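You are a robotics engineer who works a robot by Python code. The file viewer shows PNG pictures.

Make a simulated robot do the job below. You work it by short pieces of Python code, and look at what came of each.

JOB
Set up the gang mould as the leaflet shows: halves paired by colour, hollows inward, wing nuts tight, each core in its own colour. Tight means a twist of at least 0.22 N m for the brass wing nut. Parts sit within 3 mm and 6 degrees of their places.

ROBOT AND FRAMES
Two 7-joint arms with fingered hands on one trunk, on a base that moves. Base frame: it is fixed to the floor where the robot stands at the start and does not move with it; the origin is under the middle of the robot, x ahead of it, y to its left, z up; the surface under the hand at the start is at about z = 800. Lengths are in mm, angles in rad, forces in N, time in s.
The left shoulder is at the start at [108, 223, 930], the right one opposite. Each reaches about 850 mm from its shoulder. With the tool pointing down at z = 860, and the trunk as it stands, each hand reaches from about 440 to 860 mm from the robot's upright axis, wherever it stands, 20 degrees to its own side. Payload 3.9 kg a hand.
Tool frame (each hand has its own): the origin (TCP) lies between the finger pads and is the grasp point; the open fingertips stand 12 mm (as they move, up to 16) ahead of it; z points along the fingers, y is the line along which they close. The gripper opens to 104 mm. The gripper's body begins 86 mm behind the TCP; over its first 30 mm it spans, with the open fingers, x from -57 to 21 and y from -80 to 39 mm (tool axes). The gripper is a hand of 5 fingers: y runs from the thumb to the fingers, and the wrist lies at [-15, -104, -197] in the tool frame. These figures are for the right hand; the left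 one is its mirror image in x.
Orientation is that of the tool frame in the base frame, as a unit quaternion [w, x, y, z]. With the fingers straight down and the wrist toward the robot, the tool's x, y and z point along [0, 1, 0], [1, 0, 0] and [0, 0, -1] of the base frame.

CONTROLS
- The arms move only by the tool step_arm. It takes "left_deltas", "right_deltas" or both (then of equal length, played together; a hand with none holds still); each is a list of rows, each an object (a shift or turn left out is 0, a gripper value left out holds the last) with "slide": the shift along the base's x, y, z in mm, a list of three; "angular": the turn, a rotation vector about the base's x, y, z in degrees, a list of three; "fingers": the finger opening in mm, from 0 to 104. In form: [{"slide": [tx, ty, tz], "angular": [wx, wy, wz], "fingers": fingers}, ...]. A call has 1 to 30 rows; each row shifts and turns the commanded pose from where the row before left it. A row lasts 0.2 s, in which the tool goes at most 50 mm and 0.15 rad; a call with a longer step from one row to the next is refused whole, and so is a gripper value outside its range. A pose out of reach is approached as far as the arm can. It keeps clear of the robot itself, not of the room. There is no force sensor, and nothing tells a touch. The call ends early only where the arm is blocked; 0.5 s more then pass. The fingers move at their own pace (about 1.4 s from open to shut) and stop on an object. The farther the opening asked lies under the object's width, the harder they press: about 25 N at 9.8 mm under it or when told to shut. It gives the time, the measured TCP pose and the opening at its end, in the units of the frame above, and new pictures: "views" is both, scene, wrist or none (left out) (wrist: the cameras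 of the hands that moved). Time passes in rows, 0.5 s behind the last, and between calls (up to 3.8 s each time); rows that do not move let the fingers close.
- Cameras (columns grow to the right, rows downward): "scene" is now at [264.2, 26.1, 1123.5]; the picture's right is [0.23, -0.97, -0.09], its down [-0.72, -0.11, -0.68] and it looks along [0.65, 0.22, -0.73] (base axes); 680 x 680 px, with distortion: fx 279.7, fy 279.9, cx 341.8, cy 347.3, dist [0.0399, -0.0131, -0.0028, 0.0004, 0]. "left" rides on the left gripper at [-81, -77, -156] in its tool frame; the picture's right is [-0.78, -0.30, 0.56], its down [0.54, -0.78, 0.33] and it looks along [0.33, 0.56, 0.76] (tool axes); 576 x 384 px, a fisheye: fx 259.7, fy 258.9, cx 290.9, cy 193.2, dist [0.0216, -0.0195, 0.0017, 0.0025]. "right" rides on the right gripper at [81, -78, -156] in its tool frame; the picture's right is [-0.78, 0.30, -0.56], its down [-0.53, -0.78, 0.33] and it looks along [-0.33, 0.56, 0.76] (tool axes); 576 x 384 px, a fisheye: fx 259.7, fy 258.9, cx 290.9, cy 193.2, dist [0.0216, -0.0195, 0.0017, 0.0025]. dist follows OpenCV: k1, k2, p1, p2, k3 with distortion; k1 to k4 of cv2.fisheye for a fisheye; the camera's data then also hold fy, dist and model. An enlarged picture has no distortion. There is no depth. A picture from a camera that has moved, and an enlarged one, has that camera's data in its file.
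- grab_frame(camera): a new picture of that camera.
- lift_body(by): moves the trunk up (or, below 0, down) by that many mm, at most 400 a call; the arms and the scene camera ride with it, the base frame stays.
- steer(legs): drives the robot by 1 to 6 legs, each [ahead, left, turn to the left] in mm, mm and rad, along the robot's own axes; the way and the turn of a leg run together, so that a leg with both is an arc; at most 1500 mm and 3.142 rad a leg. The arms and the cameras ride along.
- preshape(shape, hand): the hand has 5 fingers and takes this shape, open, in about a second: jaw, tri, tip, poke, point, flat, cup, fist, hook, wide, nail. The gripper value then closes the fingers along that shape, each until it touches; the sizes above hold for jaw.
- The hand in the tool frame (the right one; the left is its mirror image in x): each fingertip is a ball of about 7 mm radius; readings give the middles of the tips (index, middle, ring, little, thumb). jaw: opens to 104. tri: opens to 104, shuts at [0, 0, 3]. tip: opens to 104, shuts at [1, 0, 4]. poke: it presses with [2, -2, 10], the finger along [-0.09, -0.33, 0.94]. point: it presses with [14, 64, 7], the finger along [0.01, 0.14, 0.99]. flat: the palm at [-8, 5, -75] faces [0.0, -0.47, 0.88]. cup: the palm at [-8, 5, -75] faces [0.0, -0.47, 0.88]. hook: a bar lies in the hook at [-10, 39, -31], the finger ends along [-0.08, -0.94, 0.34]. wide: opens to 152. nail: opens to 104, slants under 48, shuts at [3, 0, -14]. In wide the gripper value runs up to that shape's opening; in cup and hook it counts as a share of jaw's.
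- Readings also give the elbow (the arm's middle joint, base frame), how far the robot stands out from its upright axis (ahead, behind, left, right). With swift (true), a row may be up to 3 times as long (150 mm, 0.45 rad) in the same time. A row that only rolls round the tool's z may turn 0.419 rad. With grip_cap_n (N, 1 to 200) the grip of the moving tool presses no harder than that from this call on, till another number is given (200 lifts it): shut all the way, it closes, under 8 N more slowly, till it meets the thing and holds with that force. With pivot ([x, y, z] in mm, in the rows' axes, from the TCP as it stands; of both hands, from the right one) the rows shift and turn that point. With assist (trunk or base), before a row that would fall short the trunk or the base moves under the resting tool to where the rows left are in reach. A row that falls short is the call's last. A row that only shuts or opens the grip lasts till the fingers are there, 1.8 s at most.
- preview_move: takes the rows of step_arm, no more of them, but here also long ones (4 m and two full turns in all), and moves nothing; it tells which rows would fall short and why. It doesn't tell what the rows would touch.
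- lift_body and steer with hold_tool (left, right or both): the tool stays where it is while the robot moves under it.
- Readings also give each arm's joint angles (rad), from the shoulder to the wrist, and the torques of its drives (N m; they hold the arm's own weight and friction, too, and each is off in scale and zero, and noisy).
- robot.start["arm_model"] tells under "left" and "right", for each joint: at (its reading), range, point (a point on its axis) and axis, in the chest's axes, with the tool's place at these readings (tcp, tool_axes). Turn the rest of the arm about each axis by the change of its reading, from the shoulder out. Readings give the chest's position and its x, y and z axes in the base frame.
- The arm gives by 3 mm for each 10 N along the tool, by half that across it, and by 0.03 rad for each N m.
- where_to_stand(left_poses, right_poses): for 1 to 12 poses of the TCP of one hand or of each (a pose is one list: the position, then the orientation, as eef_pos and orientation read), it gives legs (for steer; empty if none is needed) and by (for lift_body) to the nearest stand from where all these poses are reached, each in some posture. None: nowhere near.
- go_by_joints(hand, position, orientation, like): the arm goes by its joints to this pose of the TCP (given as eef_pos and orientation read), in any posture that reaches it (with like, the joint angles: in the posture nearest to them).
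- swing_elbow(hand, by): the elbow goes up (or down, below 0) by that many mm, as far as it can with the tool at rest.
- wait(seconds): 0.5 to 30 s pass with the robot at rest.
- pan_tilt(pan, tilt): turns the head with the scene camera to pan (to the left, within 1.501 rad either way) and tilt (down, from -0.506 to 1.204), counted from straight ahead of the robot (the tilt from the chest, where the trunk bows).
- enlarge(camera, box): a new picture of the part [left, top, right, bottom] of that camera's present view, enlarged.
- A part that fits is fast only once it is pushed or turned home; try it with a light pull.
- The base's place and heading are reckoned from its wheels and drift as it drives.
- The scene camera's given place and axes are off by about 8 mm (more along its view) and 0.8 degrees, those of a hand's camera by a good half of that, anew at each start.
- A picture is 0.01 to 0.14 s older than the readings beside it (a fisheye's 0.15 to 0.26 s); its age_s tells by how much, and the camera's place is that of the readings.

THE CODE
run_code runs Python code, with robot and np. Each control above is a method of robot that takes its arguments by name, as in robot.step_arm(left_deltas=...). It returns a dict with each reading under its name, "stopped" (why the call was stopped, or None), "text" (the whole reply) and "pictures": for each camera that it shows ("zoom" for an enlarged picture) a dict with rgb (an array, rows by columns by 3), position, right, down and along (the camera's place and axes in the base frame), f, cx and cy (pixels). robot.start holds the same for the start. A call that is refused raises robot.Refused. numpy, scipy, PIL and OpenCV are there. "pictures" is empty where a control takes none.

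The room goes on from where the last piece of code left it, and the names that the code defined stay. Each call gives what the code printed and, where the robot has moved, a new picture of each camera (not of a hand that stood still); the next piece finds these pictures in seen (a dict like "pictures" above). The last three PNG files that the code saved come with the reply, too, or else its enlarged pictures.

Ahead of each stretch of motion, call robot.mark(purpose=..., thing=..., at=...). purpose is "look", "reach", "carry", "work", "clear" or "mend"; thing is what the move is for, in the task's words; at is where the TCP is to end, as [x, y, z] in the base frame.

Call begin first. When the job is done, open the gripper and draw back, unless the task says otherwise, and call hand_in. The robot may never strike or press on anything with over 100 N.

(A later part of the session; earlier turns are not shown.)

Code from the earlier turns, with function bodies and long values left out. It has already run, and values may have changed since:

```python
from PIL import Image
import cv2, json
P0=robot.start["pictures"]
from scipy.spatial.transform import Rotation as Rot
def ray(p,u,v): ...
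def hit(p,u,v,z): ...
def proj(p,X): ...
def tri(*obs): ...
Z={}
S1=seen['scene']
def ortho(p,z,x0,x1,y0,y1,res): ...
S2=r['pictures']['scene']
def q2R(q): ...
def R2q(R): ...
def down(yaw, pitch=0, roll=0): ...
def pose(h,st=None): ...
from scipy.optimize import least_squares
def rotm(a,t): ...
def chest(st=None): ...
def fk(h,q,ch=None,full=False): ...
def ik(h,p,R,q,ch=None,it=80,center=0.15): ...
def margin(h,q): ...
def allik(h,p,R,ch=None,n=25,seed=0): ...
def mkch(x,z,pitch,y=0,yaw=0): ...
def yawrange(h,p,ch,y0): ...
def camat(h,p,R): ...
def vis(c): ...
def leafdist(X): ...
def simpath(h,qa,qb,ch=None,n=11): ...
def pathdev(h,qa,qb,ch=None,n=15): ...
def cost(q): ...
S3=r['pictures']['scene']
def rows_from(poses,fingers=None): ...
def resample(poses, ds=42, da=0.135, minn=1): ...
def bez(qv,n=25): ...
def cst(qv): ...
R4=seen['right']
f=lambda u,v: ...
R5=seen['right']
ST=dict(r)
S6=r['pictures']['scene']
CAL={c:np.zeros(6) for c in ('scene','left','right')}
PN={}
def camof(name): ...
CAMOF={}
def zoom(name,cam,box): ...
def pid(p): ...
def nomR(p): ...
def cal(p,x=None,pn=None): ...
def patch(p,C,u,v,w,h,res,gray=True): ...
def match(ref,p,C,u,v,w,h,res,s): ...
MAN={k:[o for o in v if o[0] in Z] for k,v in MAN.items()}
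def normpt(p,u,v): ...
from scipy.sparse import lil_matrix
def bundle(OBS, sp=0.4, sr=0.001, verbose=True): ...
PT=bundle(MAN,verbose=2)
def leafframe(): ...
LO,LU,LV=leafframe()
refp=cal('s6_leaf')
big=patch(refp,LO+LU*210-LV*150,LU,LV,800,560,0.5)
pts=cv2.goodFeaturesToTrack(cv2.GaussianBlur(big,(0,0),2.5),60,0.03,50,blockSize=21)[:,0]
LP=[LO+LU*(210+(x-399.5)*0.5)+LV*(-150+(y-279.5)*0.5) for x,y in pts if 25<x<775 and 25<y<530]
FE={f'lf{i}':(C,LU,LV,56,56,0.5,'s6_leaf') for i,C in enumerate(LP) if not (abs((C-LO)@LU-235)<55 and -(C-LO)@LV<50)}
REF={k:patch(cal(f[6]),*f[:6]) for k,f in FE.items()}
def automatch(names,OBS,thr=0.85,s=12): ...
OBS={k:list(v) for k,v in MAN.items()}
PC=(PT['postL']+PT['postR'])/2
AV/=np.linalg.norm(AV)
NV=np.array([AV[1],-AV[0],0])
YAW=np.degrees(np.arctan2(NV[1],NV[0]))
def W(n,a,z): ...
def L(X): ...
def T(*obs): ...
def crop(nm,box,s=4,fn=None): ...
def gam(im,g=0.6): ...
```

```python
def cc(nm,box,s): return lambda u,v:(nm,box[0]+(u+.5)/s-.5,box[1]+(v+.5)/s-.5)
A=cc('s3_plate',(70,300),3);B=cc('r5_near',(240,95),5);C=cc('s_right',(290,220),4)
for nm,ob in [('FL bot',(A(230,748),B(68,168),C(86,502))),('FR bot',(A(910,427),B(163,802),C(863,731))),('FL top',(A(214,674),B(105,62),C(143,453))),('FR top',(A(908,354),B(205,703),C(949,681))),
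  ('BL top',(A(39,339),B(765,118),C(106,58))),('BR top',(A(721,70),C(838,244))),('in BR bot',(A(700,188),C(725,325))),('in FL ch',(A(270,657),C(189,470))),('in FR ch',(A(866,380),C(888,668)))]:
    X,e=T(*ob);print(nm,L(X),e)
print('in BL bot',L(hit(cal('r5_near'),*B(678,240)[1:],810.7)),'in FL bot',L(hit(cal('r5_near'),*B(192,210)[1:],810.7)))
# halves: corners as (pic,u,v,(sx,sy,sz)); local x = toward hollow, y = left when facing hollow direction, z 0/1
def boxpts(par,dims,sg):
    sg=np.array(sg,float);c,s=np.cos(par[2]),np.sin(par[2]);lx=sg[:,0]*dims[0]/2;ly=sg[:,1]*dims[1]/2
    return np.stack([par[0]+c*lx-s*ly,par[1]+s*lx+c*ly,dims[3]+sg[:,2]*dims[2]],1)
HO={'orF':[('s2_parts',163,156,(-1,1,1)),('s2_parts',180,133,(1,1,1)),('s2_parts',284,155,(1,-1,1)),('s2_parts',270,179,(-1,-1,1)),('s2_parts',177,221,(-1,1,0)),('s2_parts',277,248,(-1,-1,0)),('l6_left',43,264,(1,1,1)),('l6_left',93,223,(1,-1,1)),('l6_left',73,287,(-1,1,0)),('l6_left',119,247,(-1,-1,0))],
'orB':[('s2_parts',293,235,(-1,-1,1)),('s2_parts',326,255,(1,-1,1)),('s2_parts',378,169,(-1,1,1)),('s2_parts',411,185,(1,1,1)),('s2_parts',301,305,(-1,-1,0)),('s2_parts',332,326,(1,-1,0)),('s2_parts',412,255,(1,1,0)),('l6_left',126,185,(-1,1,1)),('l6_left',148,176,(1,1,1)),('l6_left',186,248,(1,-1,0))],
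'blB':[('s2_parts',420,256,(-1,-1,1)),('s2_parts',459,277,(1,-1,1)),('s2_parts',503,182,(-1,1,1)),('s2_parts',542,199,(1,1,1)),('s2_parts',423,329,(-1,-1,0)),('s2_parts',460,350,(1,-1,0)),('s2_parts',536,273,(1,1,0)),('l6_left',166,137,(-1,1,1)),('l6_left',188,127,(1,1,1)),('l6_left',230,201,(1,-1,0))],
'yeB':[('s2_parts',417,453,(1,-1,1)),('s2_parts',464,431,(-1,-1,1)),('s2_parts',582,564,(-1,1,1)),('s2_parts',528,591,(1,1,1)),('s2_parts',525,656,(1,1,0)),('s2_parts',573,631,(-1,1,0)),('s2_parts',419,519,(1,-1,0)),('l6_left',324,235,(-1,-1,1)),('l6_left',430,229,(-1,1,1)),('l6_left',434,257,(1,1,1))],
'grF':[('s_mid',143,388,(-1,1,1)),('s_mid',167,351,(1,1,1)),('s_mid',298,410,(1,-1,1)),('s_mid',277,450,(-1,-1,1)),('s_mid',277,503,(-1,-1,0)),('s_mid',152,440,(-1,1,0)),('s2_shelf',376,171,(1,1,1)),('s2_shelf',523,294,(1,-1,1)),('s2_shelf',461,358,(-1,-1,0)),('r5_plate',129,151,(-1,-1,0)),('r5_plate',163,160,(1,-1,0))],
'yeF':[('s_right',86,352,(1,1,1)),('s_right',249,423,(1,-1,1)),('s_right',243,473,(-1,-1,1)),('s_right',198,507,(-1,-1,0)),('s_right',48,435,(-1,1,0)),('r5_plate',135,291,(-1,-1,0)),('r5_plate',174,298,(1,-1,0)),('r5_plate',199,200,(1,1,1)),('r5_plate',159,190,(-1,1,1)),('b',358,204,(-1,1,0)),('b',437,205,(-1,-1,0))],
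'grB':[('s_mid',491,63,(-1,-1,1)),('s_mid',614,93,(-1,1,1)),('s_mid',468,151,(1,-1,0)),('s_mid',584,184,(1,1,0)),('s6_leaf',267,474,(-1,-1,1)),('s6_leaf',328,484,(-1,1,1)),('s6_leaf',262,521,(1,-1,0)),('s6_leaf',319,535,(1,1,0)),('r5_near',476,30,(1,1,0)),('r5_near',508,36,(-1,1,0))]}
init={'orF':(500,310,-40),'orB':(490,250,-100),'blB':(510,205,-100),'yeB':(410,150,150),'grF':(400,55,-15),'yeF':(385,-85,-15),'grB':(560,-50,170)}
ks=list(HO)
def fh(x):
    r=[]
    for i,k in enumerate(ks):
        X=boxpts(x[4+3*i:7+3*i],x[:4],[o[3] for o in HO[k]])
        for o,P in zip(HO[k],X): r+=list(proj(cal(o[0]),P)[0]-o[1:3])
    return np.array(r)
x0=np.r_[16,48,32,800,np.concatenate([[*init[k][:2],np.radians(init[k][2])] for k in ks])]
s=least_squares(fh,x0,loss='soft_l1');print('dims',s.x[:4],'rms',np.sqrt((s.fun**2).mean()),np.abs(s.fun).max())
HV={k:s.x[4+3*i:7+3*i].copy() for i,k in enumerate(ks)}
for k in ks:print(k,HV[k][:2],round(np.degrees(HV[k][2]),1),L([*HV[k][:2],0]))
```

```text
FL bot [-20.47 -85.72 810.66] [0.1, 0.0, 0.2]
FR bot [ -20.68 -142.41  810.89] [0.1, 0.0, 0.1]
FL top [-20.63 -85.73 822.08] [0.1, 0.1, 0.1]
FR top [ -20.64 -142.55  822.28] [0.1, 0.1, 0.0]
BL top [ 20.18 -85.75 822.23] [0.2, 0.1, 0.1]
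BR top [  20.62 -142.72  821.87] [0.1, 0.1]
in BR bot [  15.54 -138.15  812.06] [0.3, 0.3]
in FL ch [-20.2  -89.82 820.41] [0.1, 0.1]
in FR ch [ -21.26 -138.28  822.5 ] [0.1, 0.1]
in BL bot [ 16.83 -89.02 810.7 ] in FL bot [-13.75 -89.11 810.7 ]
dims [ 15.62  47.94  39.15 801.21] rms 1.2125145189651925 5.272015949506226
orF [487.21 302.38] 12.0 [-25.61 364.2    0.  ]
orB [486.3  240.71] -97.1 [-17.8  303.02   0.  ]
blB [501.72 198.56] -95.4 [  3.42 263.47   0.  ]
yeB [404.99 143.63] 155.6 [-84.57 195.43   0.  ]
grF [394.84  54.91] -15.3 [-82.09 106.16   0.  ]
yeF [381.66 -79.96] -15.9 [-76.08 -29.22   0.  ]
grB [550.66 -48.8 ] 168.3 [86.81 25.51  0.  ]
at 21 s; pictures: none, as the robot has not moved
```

```python
from scipy.spatial.transform import Slerp
from scipy.interpolate import make_interp_spline
def qR(R): return R2q(R)
def plan(h,wps,ds=40,da=0.13,blend=30,start=None,ease=True):
    # polyline through waypoints with rounded corners, orientation slerped; -> list of poses
    p0,R0=start or pose(h);P=[p0]+[np.array(w[0],float) for w in wps];Rs=[R0]
    for w in wps:Rs.append(w[1] if w[1] is not None else Rs[-1])
    c=[max(np.linalg.norm(P[i+1]-P[i]),(Rs[i+1]*Rs[i].inv()).magnitude()*ds/da,1e-3) for i in range(len(wps))]
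    s=np.r_[0,np.cumsum(c)];t=np.linspace(0,s[-1],400);P=np.array(P)
    D=np.stack([np.interp(t,s,P[:,k]) for k in range(3)],1)
    for i in range(1,len(P)-1):
        b=min(blend,c[i-1]/2,c[i]/2);m=np.abs(t-s[i])<b
        if m.any():
            u=((t[m]-s[i]+b)/(2*b))[:,None];A_=P[i]+(P[i-1]-P[i])*b/c[i-1];B_=P[i]+(P[i+1]-P[i])*b/c[i]
            D[m]=(1-u)**2*A_+2*u*(1-u)*P[i]+u*u*B_
    RR=Slerp(s,Rot.concatenate(Rs))(np.clip(t,0,s[-1]))
    cst=np.maximum(np.linalg.norm(np.diff(D,axis=0),axis=1)/ds,(RR[1:]*RR[:-1].inv()).magnitude()/da)+1e-9
    S=np.r_[0,np.cumsum(cst)];tot=S[-1]
    if ease and tot>2.2:
        n=int(np.ceil(tot+1.1));w=np.ones(n);w[0]=0.5;w[-1]=0.4
    else: n=max(1,int(np.ceil(tot-1e-6)));w=np.ones(n)
    u=np.r_[0,np.cumsum(w)]/w.sum()*tot;u[-1]=tot
    Ri=Slerp(S,RR)(np.clip(u,0,tot))
    return [(np.array([np.interp(x,S,D[:,k]) for k in range(3)]),Ri[i]) for i,x in enumerate(u)]
def show(h):
    p,R=pose(h);print(h,'t',ST['time_s'],'tcp',p,'L',L(p),'w',ST[h+'_width'],'q',ST[h+'_joint angles'],'stopped',ST['stopped'])
def step(h,rows,**kw):
    global ST
    for i in range(0,len(rows),30):
        r=robot.step_arm(**{h+'_deltas':rows[i:i+30]},**kw);ST=dict(r)
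        if r['stopped']: print('STOPPED',r['stopped']);break
    return r
def move(h,wps,fingers=None,check=True,frow=0,cap=None,**kw):
    ps=plan(h,wps,**kw);rows=rows_from(ps)
    if fingers is not None: rows[min(frow,len(rows)-1)]['fingers']=float(fingers)
    if check:
        t=robot.preview_move(**{h+'_deltas':rows[:30]})['text']
        if not t.startswith('every'): print(t);raise RuntimeError('not in reach')
    step(h,rows,**({'grip_cap_n':cap} if cap else {}));show(h)
    p,R=pose(h);print('   err',p-ps[-1][0],(R*ps[-1][1].inv()).as_rotvec(degrees=True),'rows',len(rows))
def mark(purpose,thing,at): robot.mark(purpose=purpose,thing=thing,at=[float(x) for x in at])
def zat(name,cam,X,half=48):
    p=robot.grab_frame(camera=cam)['pictures'][cam];p=dict(p);p['cam']=cam;Z[name+'_full']=p
    u,v=proj(cal(p),X)[0];H,Wd=p['rgb'].shape[:2]
    u=np.clip(u,half,Wd-half);v=np.clip(v,half,H-half)
    return zoom(name,cam,[u-half,v-half,u+half,v+half])
print(down(78,0,18).apply([[0,0,1],[-1,0,0]]))
Rg=down(78.3,0,-16);print(Rg.apply([[0,0,1],[-1,0,0],[0,1,0]]))
```

```text
[[-0.3   0.06 -0.95]
 [ 0.93 -0.2  -0.31]]
[[ 0.27 -0.06 -0.96]
 [ 0.94 -0.19  0.28]
 [ 0.2   0.98  0.  ]]
at 21 s; pictures: none, as the robot has not moved
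```

```python
PIN=np.array([0.,0,3])
def tcp_for(X,R): return np.array(X,float)-R.apply(PIN)
gp=np.array([*HV['grB'][:2],833.])
pre=tcp_for(gp+[-6,0,35],Rg)
mark("reach","green back half",tcp_for(gp,Rg))
move('right',[(pre+[-25,-40,45],Rg),(pre,Rg)],fingers=64,blend=40)
print(ST['right_fingertips'])
zat('r7_a','right',gp+[0,0,5],70);zat('s7_a','scene',gp+[0,0,15],57)
zoom('r7_b','right',[60,100,260,300]);
```

```text
right t 24.1 tcp [546.  -50.2 870.3] L [ 82.4   23.46 870.3 ] w 66.5 q [1.422, 0.579, -1.573, 1.564, 1.426, -0.763, -0.478] stopped None
   err [ 2.15 -1.57 -0.58] [ 0.03  0.05 -0.01] rows 10
[[-0.3, 38.7, 3.6], [-9.3, -3.0, -47.1], [-24.9, -6.6, -54.2], [-35.7, -7.4, -61.4], [0.3, -39.8, 2.8]]
at 24 s; pictures: scene, right, 073_zoom.png, 075_zoom.png, 076_zoom.png
```

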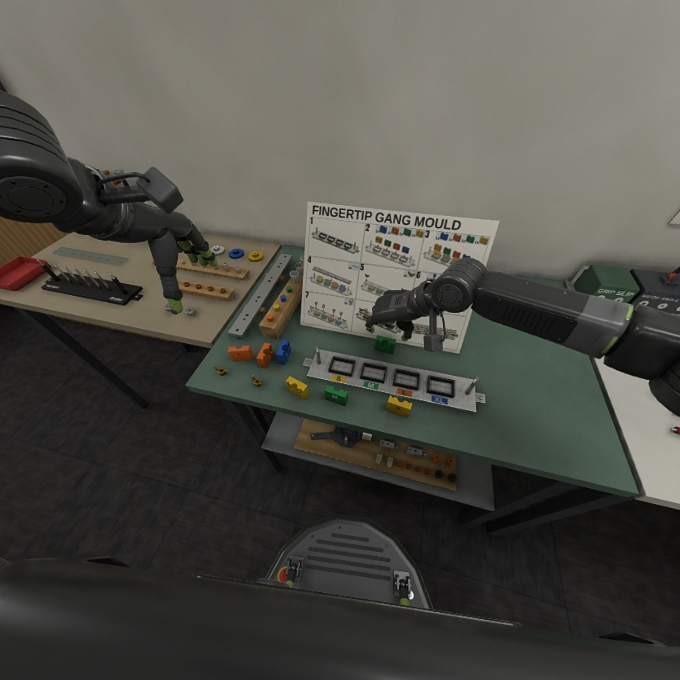

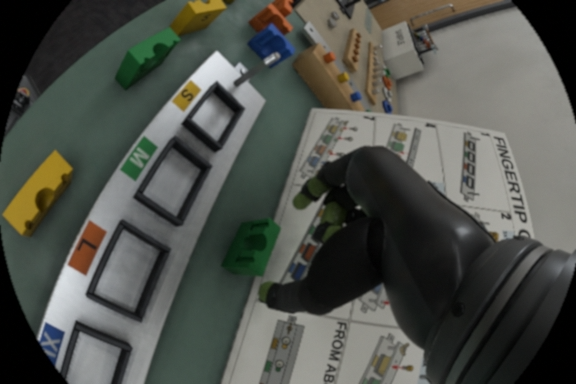

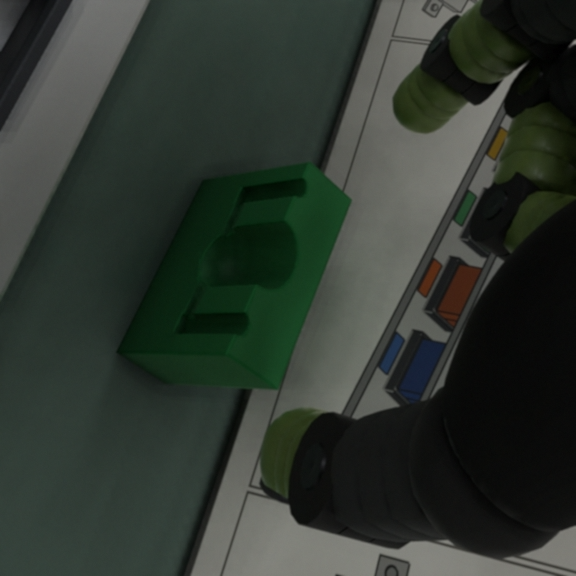

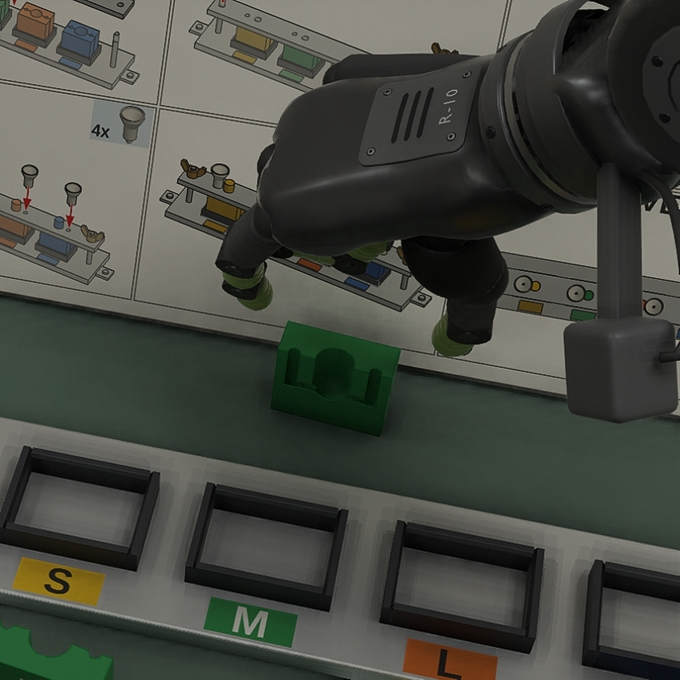

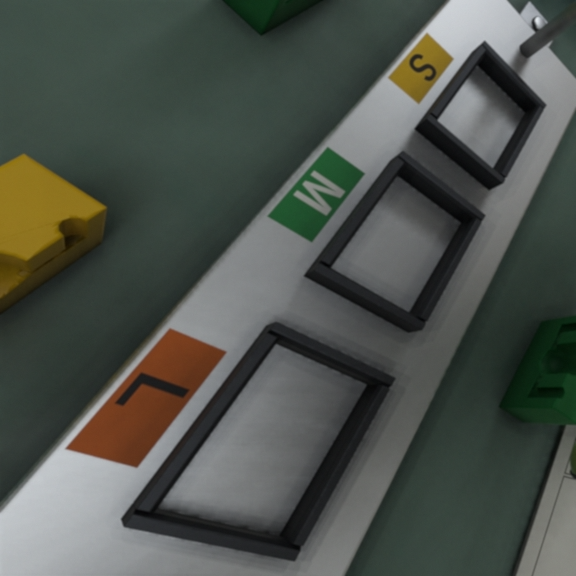

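```python
zoom('r7_c','right',[250,90,420,260])
automatch(['r7_a','r7_b','r7_c','s7_a','r7_a_full'],OBS)
PT.update(bundle(OBS,verbose=1))
DIM=np.array([15.8,48,39.4,800.9])
SG=np.array([[a,b,c] for a in(-1,1) for b in(-1,1) for c in(0,1)])
EDG=[(i,j) for i in range(8) for j in range(i) if (SG[i]!=SG[j]).sum()==1]
def draw(nm,boxes=(),balls=(),lines=(),s=2,g=0.6,box=None):
    p=cal(nm);im=cv2.resize(gam(p['rgb'],g),None,fx=s,fy=s,interpolation=cv2.INTER_CUBIC)
    f=lambda X:((proj(p,X)+.5)*s-.5)
    ii=lambda u:(int(round(np.clip(u[0],-1e4,1e4)*16)),int(round(np.clip(u[1],-1e4,1e4)*16)))
    for B_ in boxes:
        uv=f(B_)
        for i,j in EDG:cv2.line(im,ii(uv[i]),ii(uv[j]),(255,0,255),1,cv2.LINE_AA,4)
    for X,r_ in balls:
        d=X-p['position'];d/=np.linalg.norm(d);a=np.cross(d,[0.3,0.5,0.8]);a/=np.linalg.norm(a);b=np.cross(d,a)
        lines=list(lines)+[np.array([X+r_*(np.cos(t)*a+np.sin(t)*b) for t in np.linspace(0,6.284,30)])]
    for Ln in lines:
        uv=f(Ln)
        for i in range(len(uv)-1):cv2.line(im,ii(uv[i]),ii(uv[i+1]),(0,255,255),1,cv2.LINE_AA,4)
    if box: im=im[box[1]*s:box[3]*s,box[0]*s:box[2]*s]
    return im
def tips(h,st=None):
    p,R=pose(h,st);t=np.array((st or ST)[h+'_fingertips']);return [(p+R.apply(t[i]),7) for i in (0,4)]
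POCK={'S':114,'M':38,'L':-38,'XL':-114}
def pocket(k): return np.array([W(s[0]*20.5,POCK[k]+s[1]*28.5,810.7+s[2]*11.5) for s in SG])
def save(fn,*ims):
    H=max(i.shape[0] for i in ims);Image.fromarray(np.hstack([np.pad(i,((0,H-i.shape[0]),(0,0),(0,0))) for i in ims])).save(fn)
print({k:L(PT[k]) for k in ('postL','postR','labS','labM','labL','labXL')})
B_=[boxpts(HV['grB'],DIM,SG)]
save('o1.png',draw('r7_a',B_,tips('right')));save('o2.png',draw('s7_a',B_+[pocket(k) for k in POCK],tips('right')));save('o3.png',draw('r7_b',[pocket(k) for k in POCK]))
```

```text
scene rot mrad [12.58 -9.99 -4.57] shift [  5.79   0.07 -12.4 ] sd [1.36 1.47 1.22 0.66 0.93 0.6 ]
left rot mrad [-1.27 -0.72  3.51] shift [-0.01 -0.15 -1.66] sd [4.8  4.93 4.5  2.31 2.37 2.  ]
right rot mrad [-0.79 -2.51  5.82] shift [ 3.18 -0.51 -1.24] sd [2.1  2.03 1.57 1.02 0.82 0.7 ]
n 226 rms 0.26191286047579304 {'R5': 0.5, 'S0': 0.3, 'S1': 0.3, 'S2': 0.2, 'S3': 0.2, 'a': 0.3, 'b': 0.3, 'c': 0.0, 'l6_left': 0.4, 'l_plate': 0.4, 'l_rack': 0.2, 'r4_plate': 0.4, 'r5_leaf': 0.2, 'r5_near': 0.2, 'r5_plate': 0.2, 'r7_a_full': 0.4, 'r7_b': 0.5, 'r7_c': 0.3, 'r_left': 0.4, 'r_plate': 0.3, 's2_parts': 0.5, 's2_shelf': 0.1, 's3_leaf': 0.1, 's3_plate': 0.4, 's6_leaf': 0.2, 's6_pl1': 0.2, 's6_pl2': 0.3, 's6_rack': 0.3, 's7_a': 0.1, 's_left': 0.3, 's_mid': 0.4, 's_rack': 0.3, 's_right': 0.3}
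{'postL': array([  0.18, 170.71, 872.44]), 'postR': array([   0.49, -173.43,  872.95]), 'labS': array([-31.89, 112.69, 811.82]), 'labM': array([-32.28,  36.81, 812.  ]), 'labL': array([-32.1 , -39.59, 812.09]), 'labXL': array([ -32.27, -115.67,  811.86])}
at 24 s; pictures: o1.png, o2.png, o3.png
```

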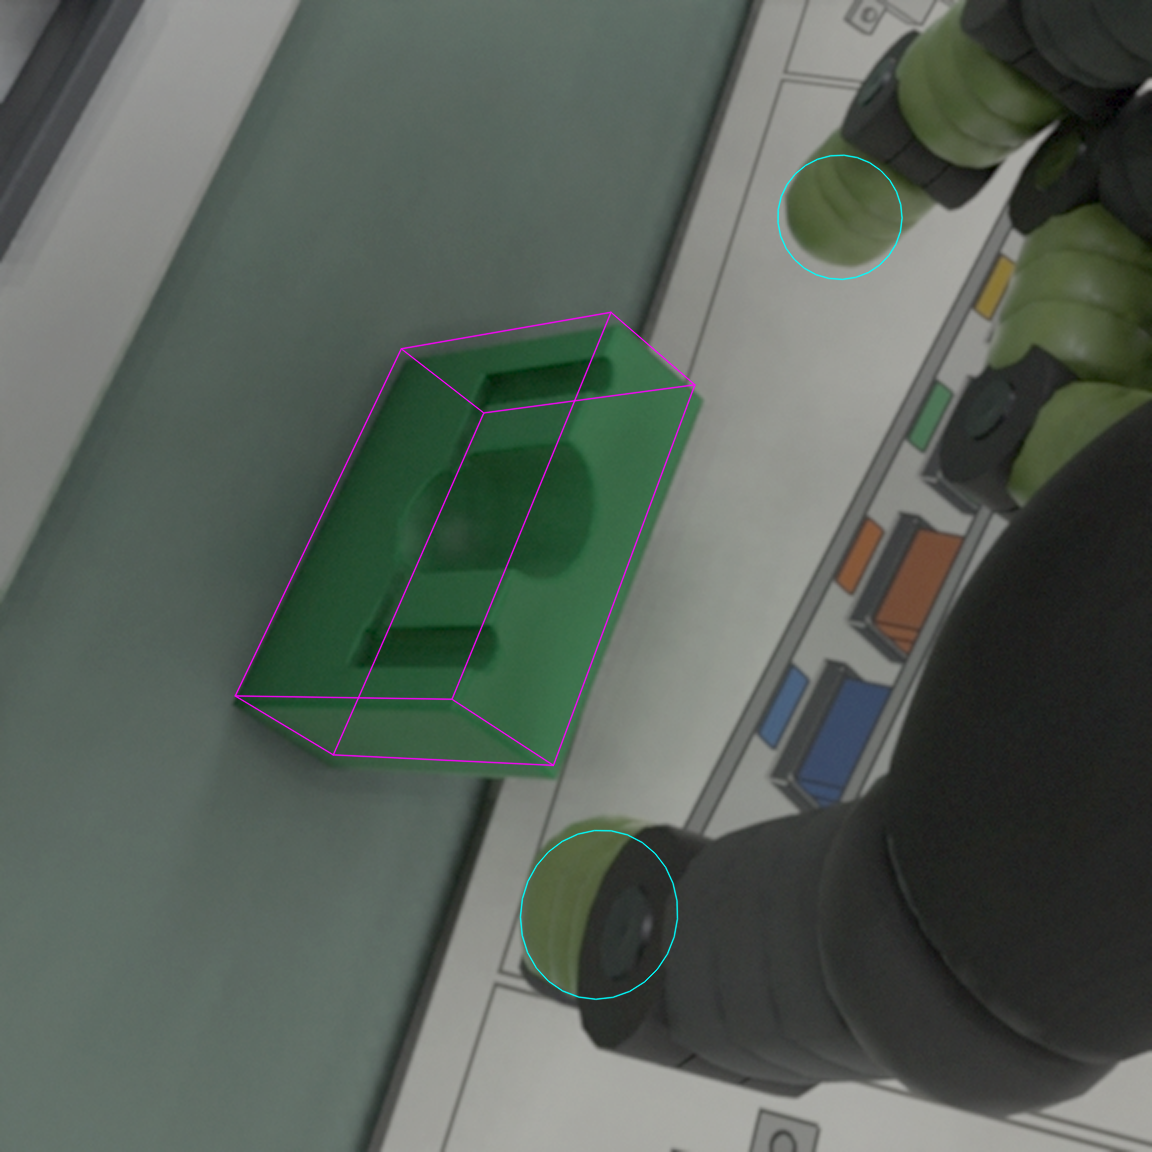

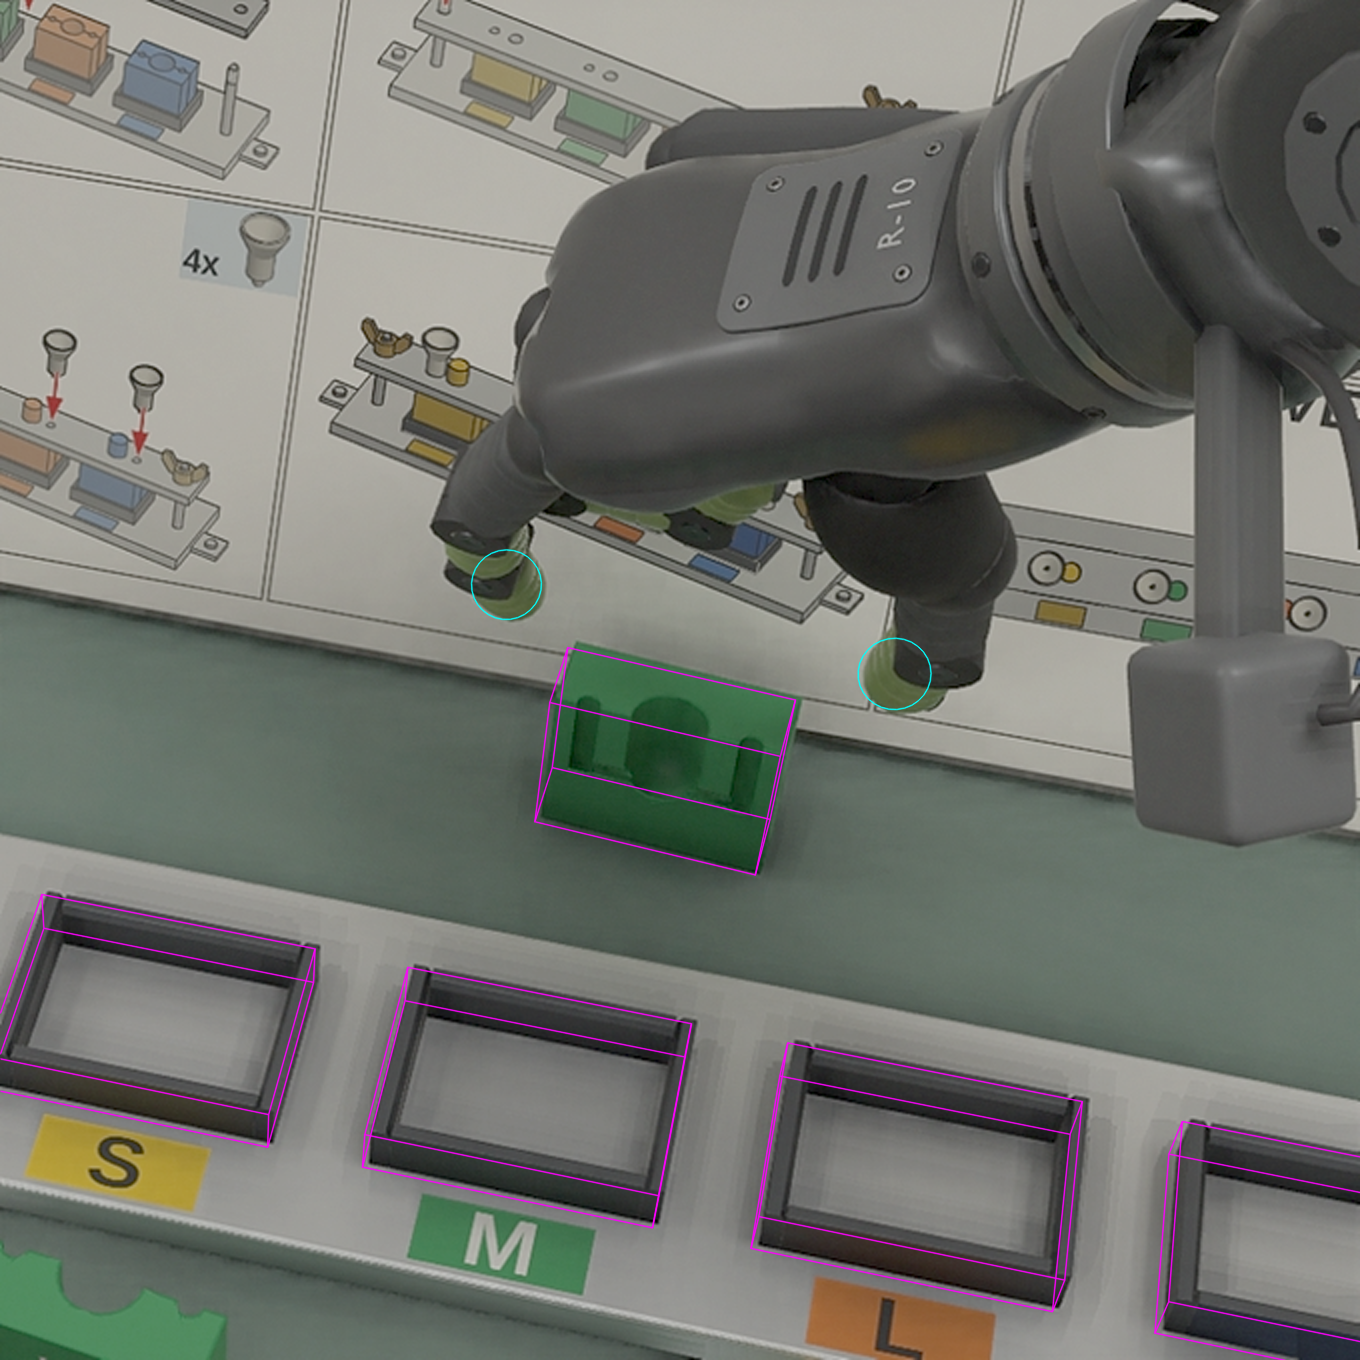

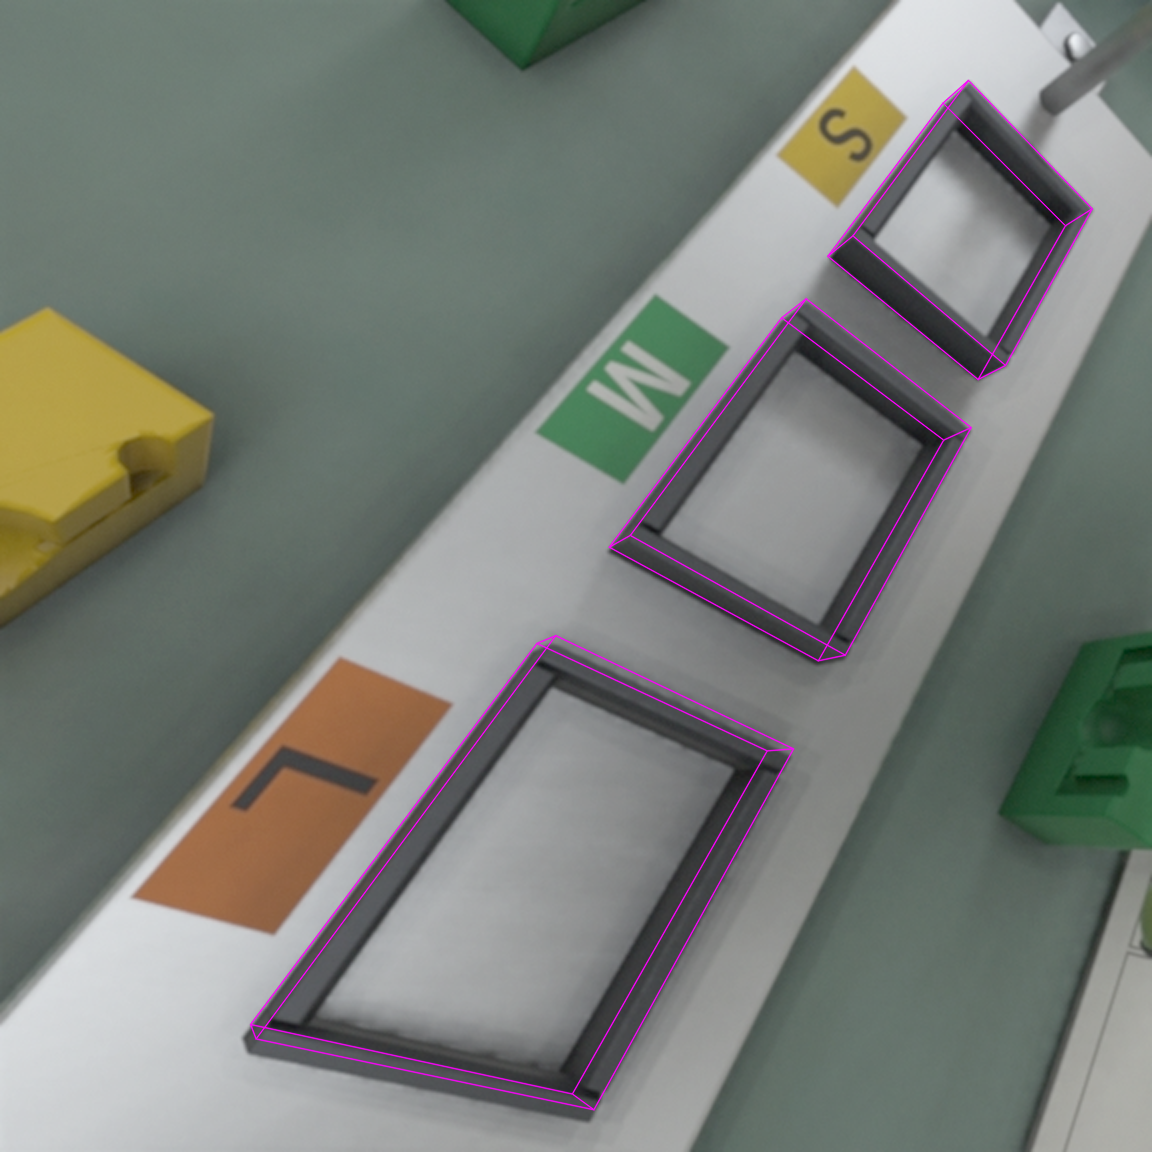

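```python
def replate():
    global PC,AV,NV,YAW,ZP,ZT
    P=np.array([PT[k] for k in ('postL','postR','screwL','screwR')]);PC=P.mean(0);PC[2]=0
    AV=P[0]-P[1]+P[2]-P[3]+PT['labS']-PT['labXL'];AV[2]=0;AV/=np.linalg.norm(AV);NV=np.array([AV[1],-AV[0],0]);YAW=np.degrees(np.arctan2(NV[1],NV[0]))
    ZP=np.mean([PT['lab'+k][2] for k in POCK])-0.1;ZT=ZP-10
replate();print(PC,YAW,ZP)
def pocket(k): return np.array([W(s[0]*20.5,POCK[k]+s[1]*28.5,ZP+s[2]*11.5) for s in SG])
HUE={'gr':(138,16),'ye':(46,9),'or':(20,9),'bl':(220,18)}
def member(rgb,col):
    hsv=cv2.cvtColor((rgb/255.).astype(np.float32),cv2.COLOR_RGB2HSV)
    if col=='dark': return hsv[...,2]<0.25
    h0,dh=HUE[col];return (np.abs(hsv[...,0]-h0)<dh)&(hsv[...,1]>0.52)&(hsv[...,2]>0.05)
def isfinger(rgb):
    hsv=cv2.cvtColor((rgb/255.).astype(np.float32),cv2.COLOR_RGB2HSV)
    return ((np.abs(hsv[...,0]-80)<22)&(hsv[...,1]>0.35))|((hsv[...,2]<0.2)&(hsv[...,1]<0.3))
def box6(c,R,d):
    return c+R.apply((SG*[1,1,2]-[0,0,1])*np.array(d[:3])/2)
def edgeobs(p,c,R,d,col,rng_mm):
    V=box6(c,R,d);uv=proj(p,V);H,Wd=p['rgb'].shape[:2]
    if ((V-p['position'])@p['along']).min()<30:return []
    hull=cv2.convexHull(uv.astype(np.float32),returnPoints=False)[:,0];cen=uv.mean(0);out=[]
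    ppm=p['f']/((c-p['position'])@p['along']);rp=max(4,rng_mm*ppm);ts=np.arange(-rp-5,rp+5.01,0.5)
    im=cv2.GaussianBlur(p['rgb'].astype(np.float32),(0,0),1.0)
    for a,b in zip(hull,np.roll(hull,-1)):
        if (SG[a]!=SG[b]).sum()!=1:continue
        e=uv[b]-uv[a];Ln=np.linalg.norm(e)
        if Ln<10:continue
        n=np.array([e[1],-e[0]])/Ln
        if n@(uv[a]-cen)<0:n=-n
        for t in np.linspace(0.1,0.9,int(np.clip(Ln/10,3,14))):
            X=V[a]*(1-t)+V[b]*t;u=proj(p,X)[0];S=(u+ts[:,None]*n).astype(np.float32)
            if S.min()<1 or S[:,0].max()>Wd-2 or S[:,1].max()>H-2:continue
            pr=cv2.remap(im,S[None,:,0],S[None,:,1],cv2.INTER_LINEAR);m=member(pr,col)[0];fg=isfinger(pr)[0]
            tr=[i for i in range(8,len(ts)-9) if m[i-6:i+1].all() and not m[i+1:i+8].any()]
            if not tr:continue
            i=min(tr,key=lambda i:abs(ts[i]))
            if col!='dark' and fg[i+6:i+9].any():continue
            g=np.linalg.norm(pr[0,2:]-pr[0,:-2],axis=1);g=np.r_[0,g,0];j=i-5+g[i-5:i+7].argmax();w=g[j-2:j+3]**2
            out.append(((SG[a]*(1-t)+SG[b]*t)*[1,1,2]-[0,0,1],u+n*(ts[j-2:j+3]@w/w.sum()),n,ppm))
    return out
def fitbox(names,c,R,col,d=None,free='xyzrpw',rngs=(3.5,1.5,0.8),prior=(5,0.1),fitd=False,verbose=True):
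    d=np.array(DIM[:3] if d is None else d,float);c=np.array(c,float);c0,R0=c.copy(),R;ps=[cal(n) for n in names]
    idx=['xyzrpw'.index(k) for k in free]+([6,7,8] if fitd else [])
    for rg_ in rngs:
        E=[edgeobs(p,c,R,d,col,rg_) for p in ps]
        A=[(p,np.array([o[0] for o in e]),np.array([o[1] for o in e]),np.array([o[2] for o in e]),e[0][3]) for p,e in zip(ps,E) if len(e)>3]
        def ap(x):
            v=np.zeros(9);v[idx]=x;return c+v[:3],Rot.from_rotvec(v[3:6]/30)*R,d+v[6:]
        def fun(x):
            cc_,RR,dd=ap(x);r=[((proj(p,cc_+RR.apply(l*dd/2))-u)*n).sum(1)/0.7 for p,l,u,n,ppm in A]
            return np.r_[np.concatenate(r),(cc_-c0)/prior[0],(RR*R0.inv()).as_rotvec()/prior[1]]
        s=least_squares(fun,np.zeros(len(idx)),loss='cauchy',f_scale=1.5 if rg_<2 else 4);c,R,d=ap(s.x)
    if verbose:print('  fit',col,'n',[len(e) for e in E],'med px',round(float(np.median(np.abs(s.fun))*0.7),2),'L',L(c),'rpy',(Rot.from_euler('z',-YAW,degrees=True)*R).as_euler('xyz',degrees=True),d if fitd else '')
    return c,R
HB={k:(np.array([*HV[k][:2],ZT+19.7]),Rot.from_euler('z',HV[k][2])) for k in HV}
PICS={'grB':['s_mid','r7_a','s7_a','r5_plate','r5_leaf'],'yeF':['s_right','b','r5_plate','s6_pl2','r_plate'],'grF':['s_mid','s2_shelf','b','r5_plate','s6_pl1','r_plate'],'yeB':['s2_parts','s_left','l6_left','s6_left','s2_shelf'],
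 'orB':['s2_parts','s_left','l6_left','s6_left'],'orF':['s2_parts','s_left','l6_left','s6_left'],'blB':['s2_parts','s_left','l6_left','s6_left','r5_plate']}
for k in HB:
    print(k);fitbox(PICS[k],*HB[k],k[:2],fitd=True,free='xyzw');HB[k]=fitbox(PICS[k],*HB[k],k[:2],free='xyzw')
for k in POCK: fitbox(['r7_b','s7_a','s_mid','s_right','r5_plate','s3_plate'],W(0,POCK[k],ZP+5.75),Rot.from_euler('z',YAW,degrees=True),'dark',d=[41,57,11.5],fitd=True,free='xyzw',rngs=(1.5,0.8))
```

```text
[461.12 -63.24   0.  ] -8.10898649407765 811.8422770715301
orF
  fit or n [29, 25, 19, 29] med px 0.13 L [-25.55 364.28 821.29] rpy [ 0.   0.  19.8] [15.43 48.15 40.07]
  fit or n [29, 26, 20, 29] med px 0.41 L [-25.78 364.08 821.65] rpy [ 0.    0.   19.78] 
orB
  fit or n [28, 21, 14, 22] med px 0.08 L [-17.5  303.36 821.34] rpy [  0.     0.   -89.03] [16.05 47.93 39.95]
  fit or n [26, 21, 14, 22] med px 0.16 L [-18.02 302.98 822.25] rpy [  0.     0.   -89.28] 
blB
  fit bl n [35, 19, 16, 21, 17] med px 0.19 L [  3.21 263.48 822.09] rpy [  0.     0.   -86.74] [15.96 47.99 39.81]
  fit bl n [35, 19, 17, 22, 16] med px 0.39 L [  3.04 263.36 822.42] rpy [  0.     0.   -86.87] 
yeB
  fit ye n [35, 25, 23, 27, 33] med px 0.12 L [-84.77 195.68 822.35] rpy [  0.     0.   163.54] [15.88 48.01 39.64]
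  fit ye n [35, 24, 23, 27, 34] med px 0.17 L [-84.8  195.64 822.56] rpy [  0.     0.   163.57] 
grF
  fit gr n [15, 20, 19, 11, 17, 15] med px 0.48 L [-82.4  106.7  822.11] rpy [ 0.    0.   -7.56] [15.64 47.94 39.74]
  fit gr n [15, 20, 19, 11, 17, 15] med px 0.47 L [-82.32 106.74 821.94] rpy [ 0.    0.   -7.57] 
yeF
  fit ye n [9, 13, 22, 16, 14] med px 0.36 L [-76.51 -28.55 821.97] rpy [ 0.    0.   -7.63] [15.78 47.95 40.5 ]
  fit ye n [11, 13, 22, 15, 14] med px 0.43 L [-76.49 -28.57 822.24] rpy [ 0.    0.   -7.67] 
grB
  fit gr n [37, 27, 17, 18, 19] med px 0.1 L [ 86.87  25.74 821.69] rpy [  0.     0.   175.06] [15.96 47.88 40.15]
  fit gr n [36, 27, 17, 18, 19] med px 0.34 L [ 86.95  25.75 821.98] rpy [  0.     0.   175.06] 
  fit dark n [30, 42, 50, 0, 16, 0] med px 0.1 L [ -0.22 114.32 817.97] rpy [ 0.    0.   -0.12] [40.83 56.86 11.67]
  fit dark n [44, 50, 52, 17, 15, 0] med px 0.11 L [ -0.26  38.36 817.92] rpy [ 0.    0.   -0.06] [40.87 56.91 11.72]
  fit dark n [56, 41, 19, 51, 18, 14] med px 0.16 L [ -0.3  -37.68 817.94] rpy [ 0.    0.   -0.12] [40.78 56.96 11.95]
  fit dark n [0, 19, 0, 54, 22, 47] med px 0.16 L [  -0.44 -113.67  817.97] rpy [ 0.    0.   -0.05] [40.73 56.97 12.09]
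at 24 s; pictures: none, as the robot has not moved
```

```python
DIM=np.array([16,48,40.,ZT])
POFF=np.array([-0.3,0.33])
_rp=replate
def replate():
    global PC,ZP,ZT
    _rp();PC=PC+NV*POFF[0]+AV*POFF[1];ZP+=0.1;ZT=ZP-10
replate()
def yawof(R): return R.as_euler('zyx',degrees=True)[0]
def RZ(d): return Rot.from_euler('z',d,degrees=True)
def wrap(a,c=0,m=360): return (a-c+m/2)%m-m/2+c
def grip(h,w,cap=None):
    step(h,[{'fingers':float(w)}],**({'grip_cap_n':cap} if cap else {}));show(h);print('   tips',ST[h+'_fingertips'][0],ST[h+'_fingertips'][4])
INH={}
def attach(h,c,R):
    p,Rt=pose(h);INH[h]=(Rt.inv().apply(c-p),Rt.inv()*R)
def held(h):
    p,Rt=pose(h);return p+Rt.apply(INH[h][0]),Rt*INH[h][1]
def toolfor(h,c,R):
    Rt=R*INH[h][1].inv();return np.array(c)-Rt.apply(INH[h][0]),Rt
c,R=HB['grB'];Rg=down(wrap(yawof(R)+90,80,180),0,-16);gp=np.array([c[0],c[1],ZT+32])
mark("reach","green back half",tcp_for(gp,Rg))
move('right',[(tcp_for(gp+[0,0,14],Rg),Rg),(tcp_for(gp,Rg),Rg)],ds=18,blend=8)
grip('right',38,cap=14)
attach('right',*HB['grB'])
zat('r8_a','right',c,70);zat('s8_a','scene',c,57)
cR=fitbox(['r8_a','s8_a'],*HB['grB'],'gr');attach('right',*cR)
```

```text
right t 24.9 tcp [550.9 -48.8 835.6] L [ 87.15  26.63 835.6 ] w 66.5 q [1.363, 0.555, -1.585, 1.51, 1.386, -0.714, -0.485] stopped None
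   err [ 0.87  1.03 -1.23] [-0.06  0.15  0.39] rows 2
right t 26.2 tcp [550.6 -48.7 836. ] L [ 86.83  26.69 836.  ] w 41.9 q [1.363, 0.557, -1.585, 1.511, 1.384, -0.714, -0.483] stopped None
   tips [0.3, 28.3, 4.3] [0.3, -29.3, 2.1]
  fit gr n [19, 10] med px 0.27 L [ 76.68  14.59 837.64] rpy [ -10.14   15.56 -177.31]
at 26 s; pictures: scene, right, 083_zoom.png, 085_zoom.png
```

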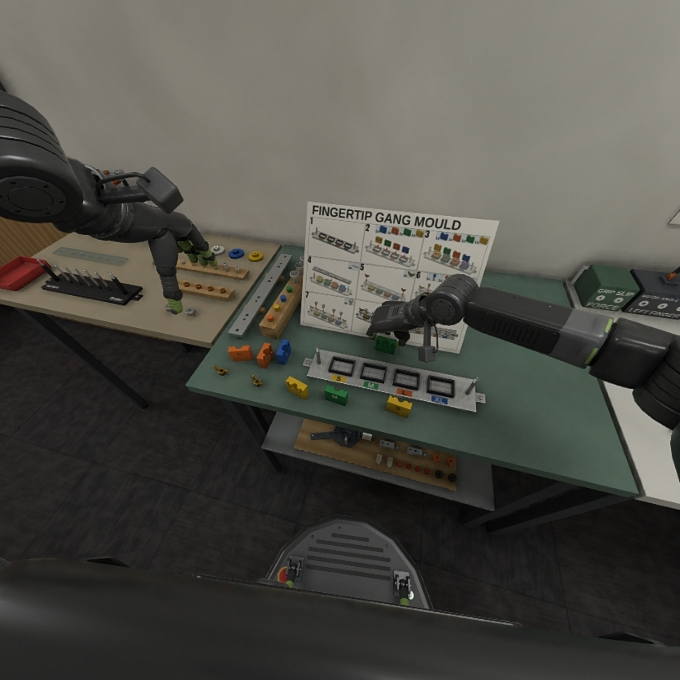

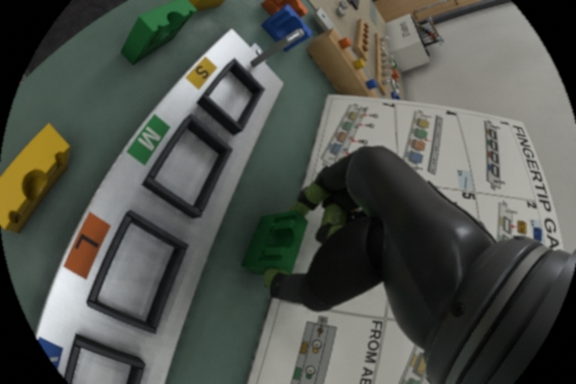

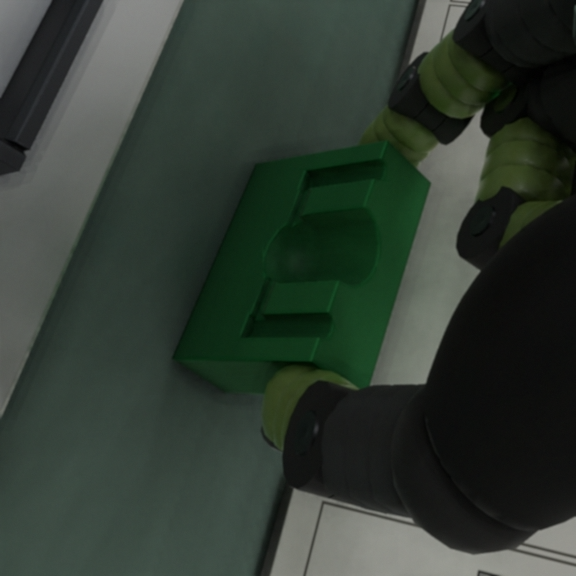

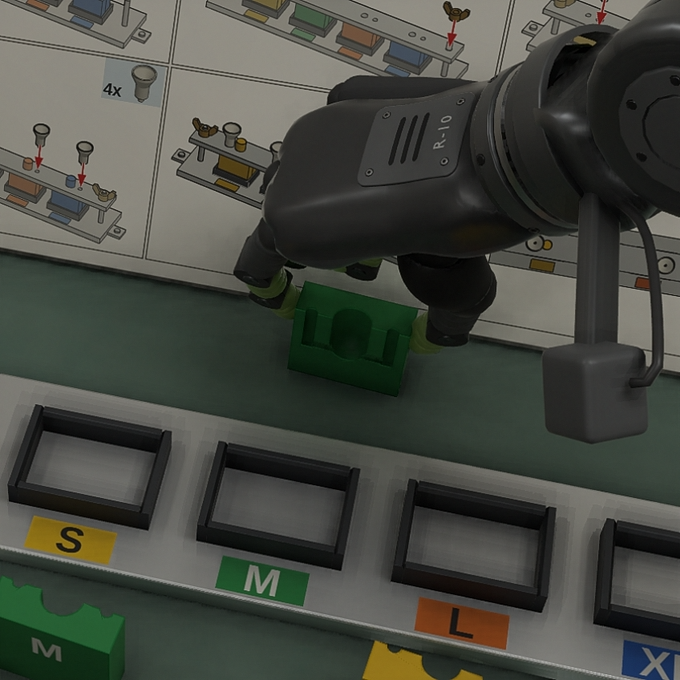

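```python
save('o1.png',draw('r8_a',[box6(*HB['grB'],DIM)],tips('right')),draw('s8_a',[box6(*HB['grB'],DIM)],tips('right'),s=4,box=(230,240,480,430)))
def fitcorners(obs,c,R,d=None):
    d=np.array(DIM[:3] if d is None else d)
    def fun(x):
        RR=Rot.from_rotvec(x[3:]/30)*R;return np.concatenate([proj(cal(o[0]),c+x[:3]+RR.apply(np.array(o[3])*d/2))[0]-o[1:3] for o in obs])
    s=least_squares(fun,np.zeros(6),loss='soft_l1');c2,R2=c+s.x[:3],Rot.from_rotvec(s.x[3:]/30)*R
    print('  corners rms',np.sqrt((s.fun**2).mean()).round(2),'L',L(c2),(RZ(-YAW)*R2).as_euler('xyz',degrees=True));return c2,R2
cR=fitcorners([('r8_a',255,164,(1,-1,-1)),('r8_a',386,142,(1,-1,1)),('r8_a',431,182,(-1,-1,1)),('r8_a',173,358,(1,1,-1)),('r8_a',313,364,(1,1,1)),('s8_a',304,281,(-1,-1,1)),('s8_a',419,308,(-1,1,1)),('s8_a',288,368,(1,-1,-1)),('s8_a',396,396,(1,1,-1))],*HB['grB'])
cR=fitbox(['r8_a','s8_a'],*cR,'gr',rngs=(1.2,0.8))
```

```text
corners rms 3.21 L [ 85.74  23.15 826.02] [  0.59  -0.48 175.08]
  fit gr n [22, 6] med px 0.1 L [ 85.69  22.55 826.19] rpy [ -1.62   2.12 176.94]
at 26 s; pictures: none, as the robot has not moved
```

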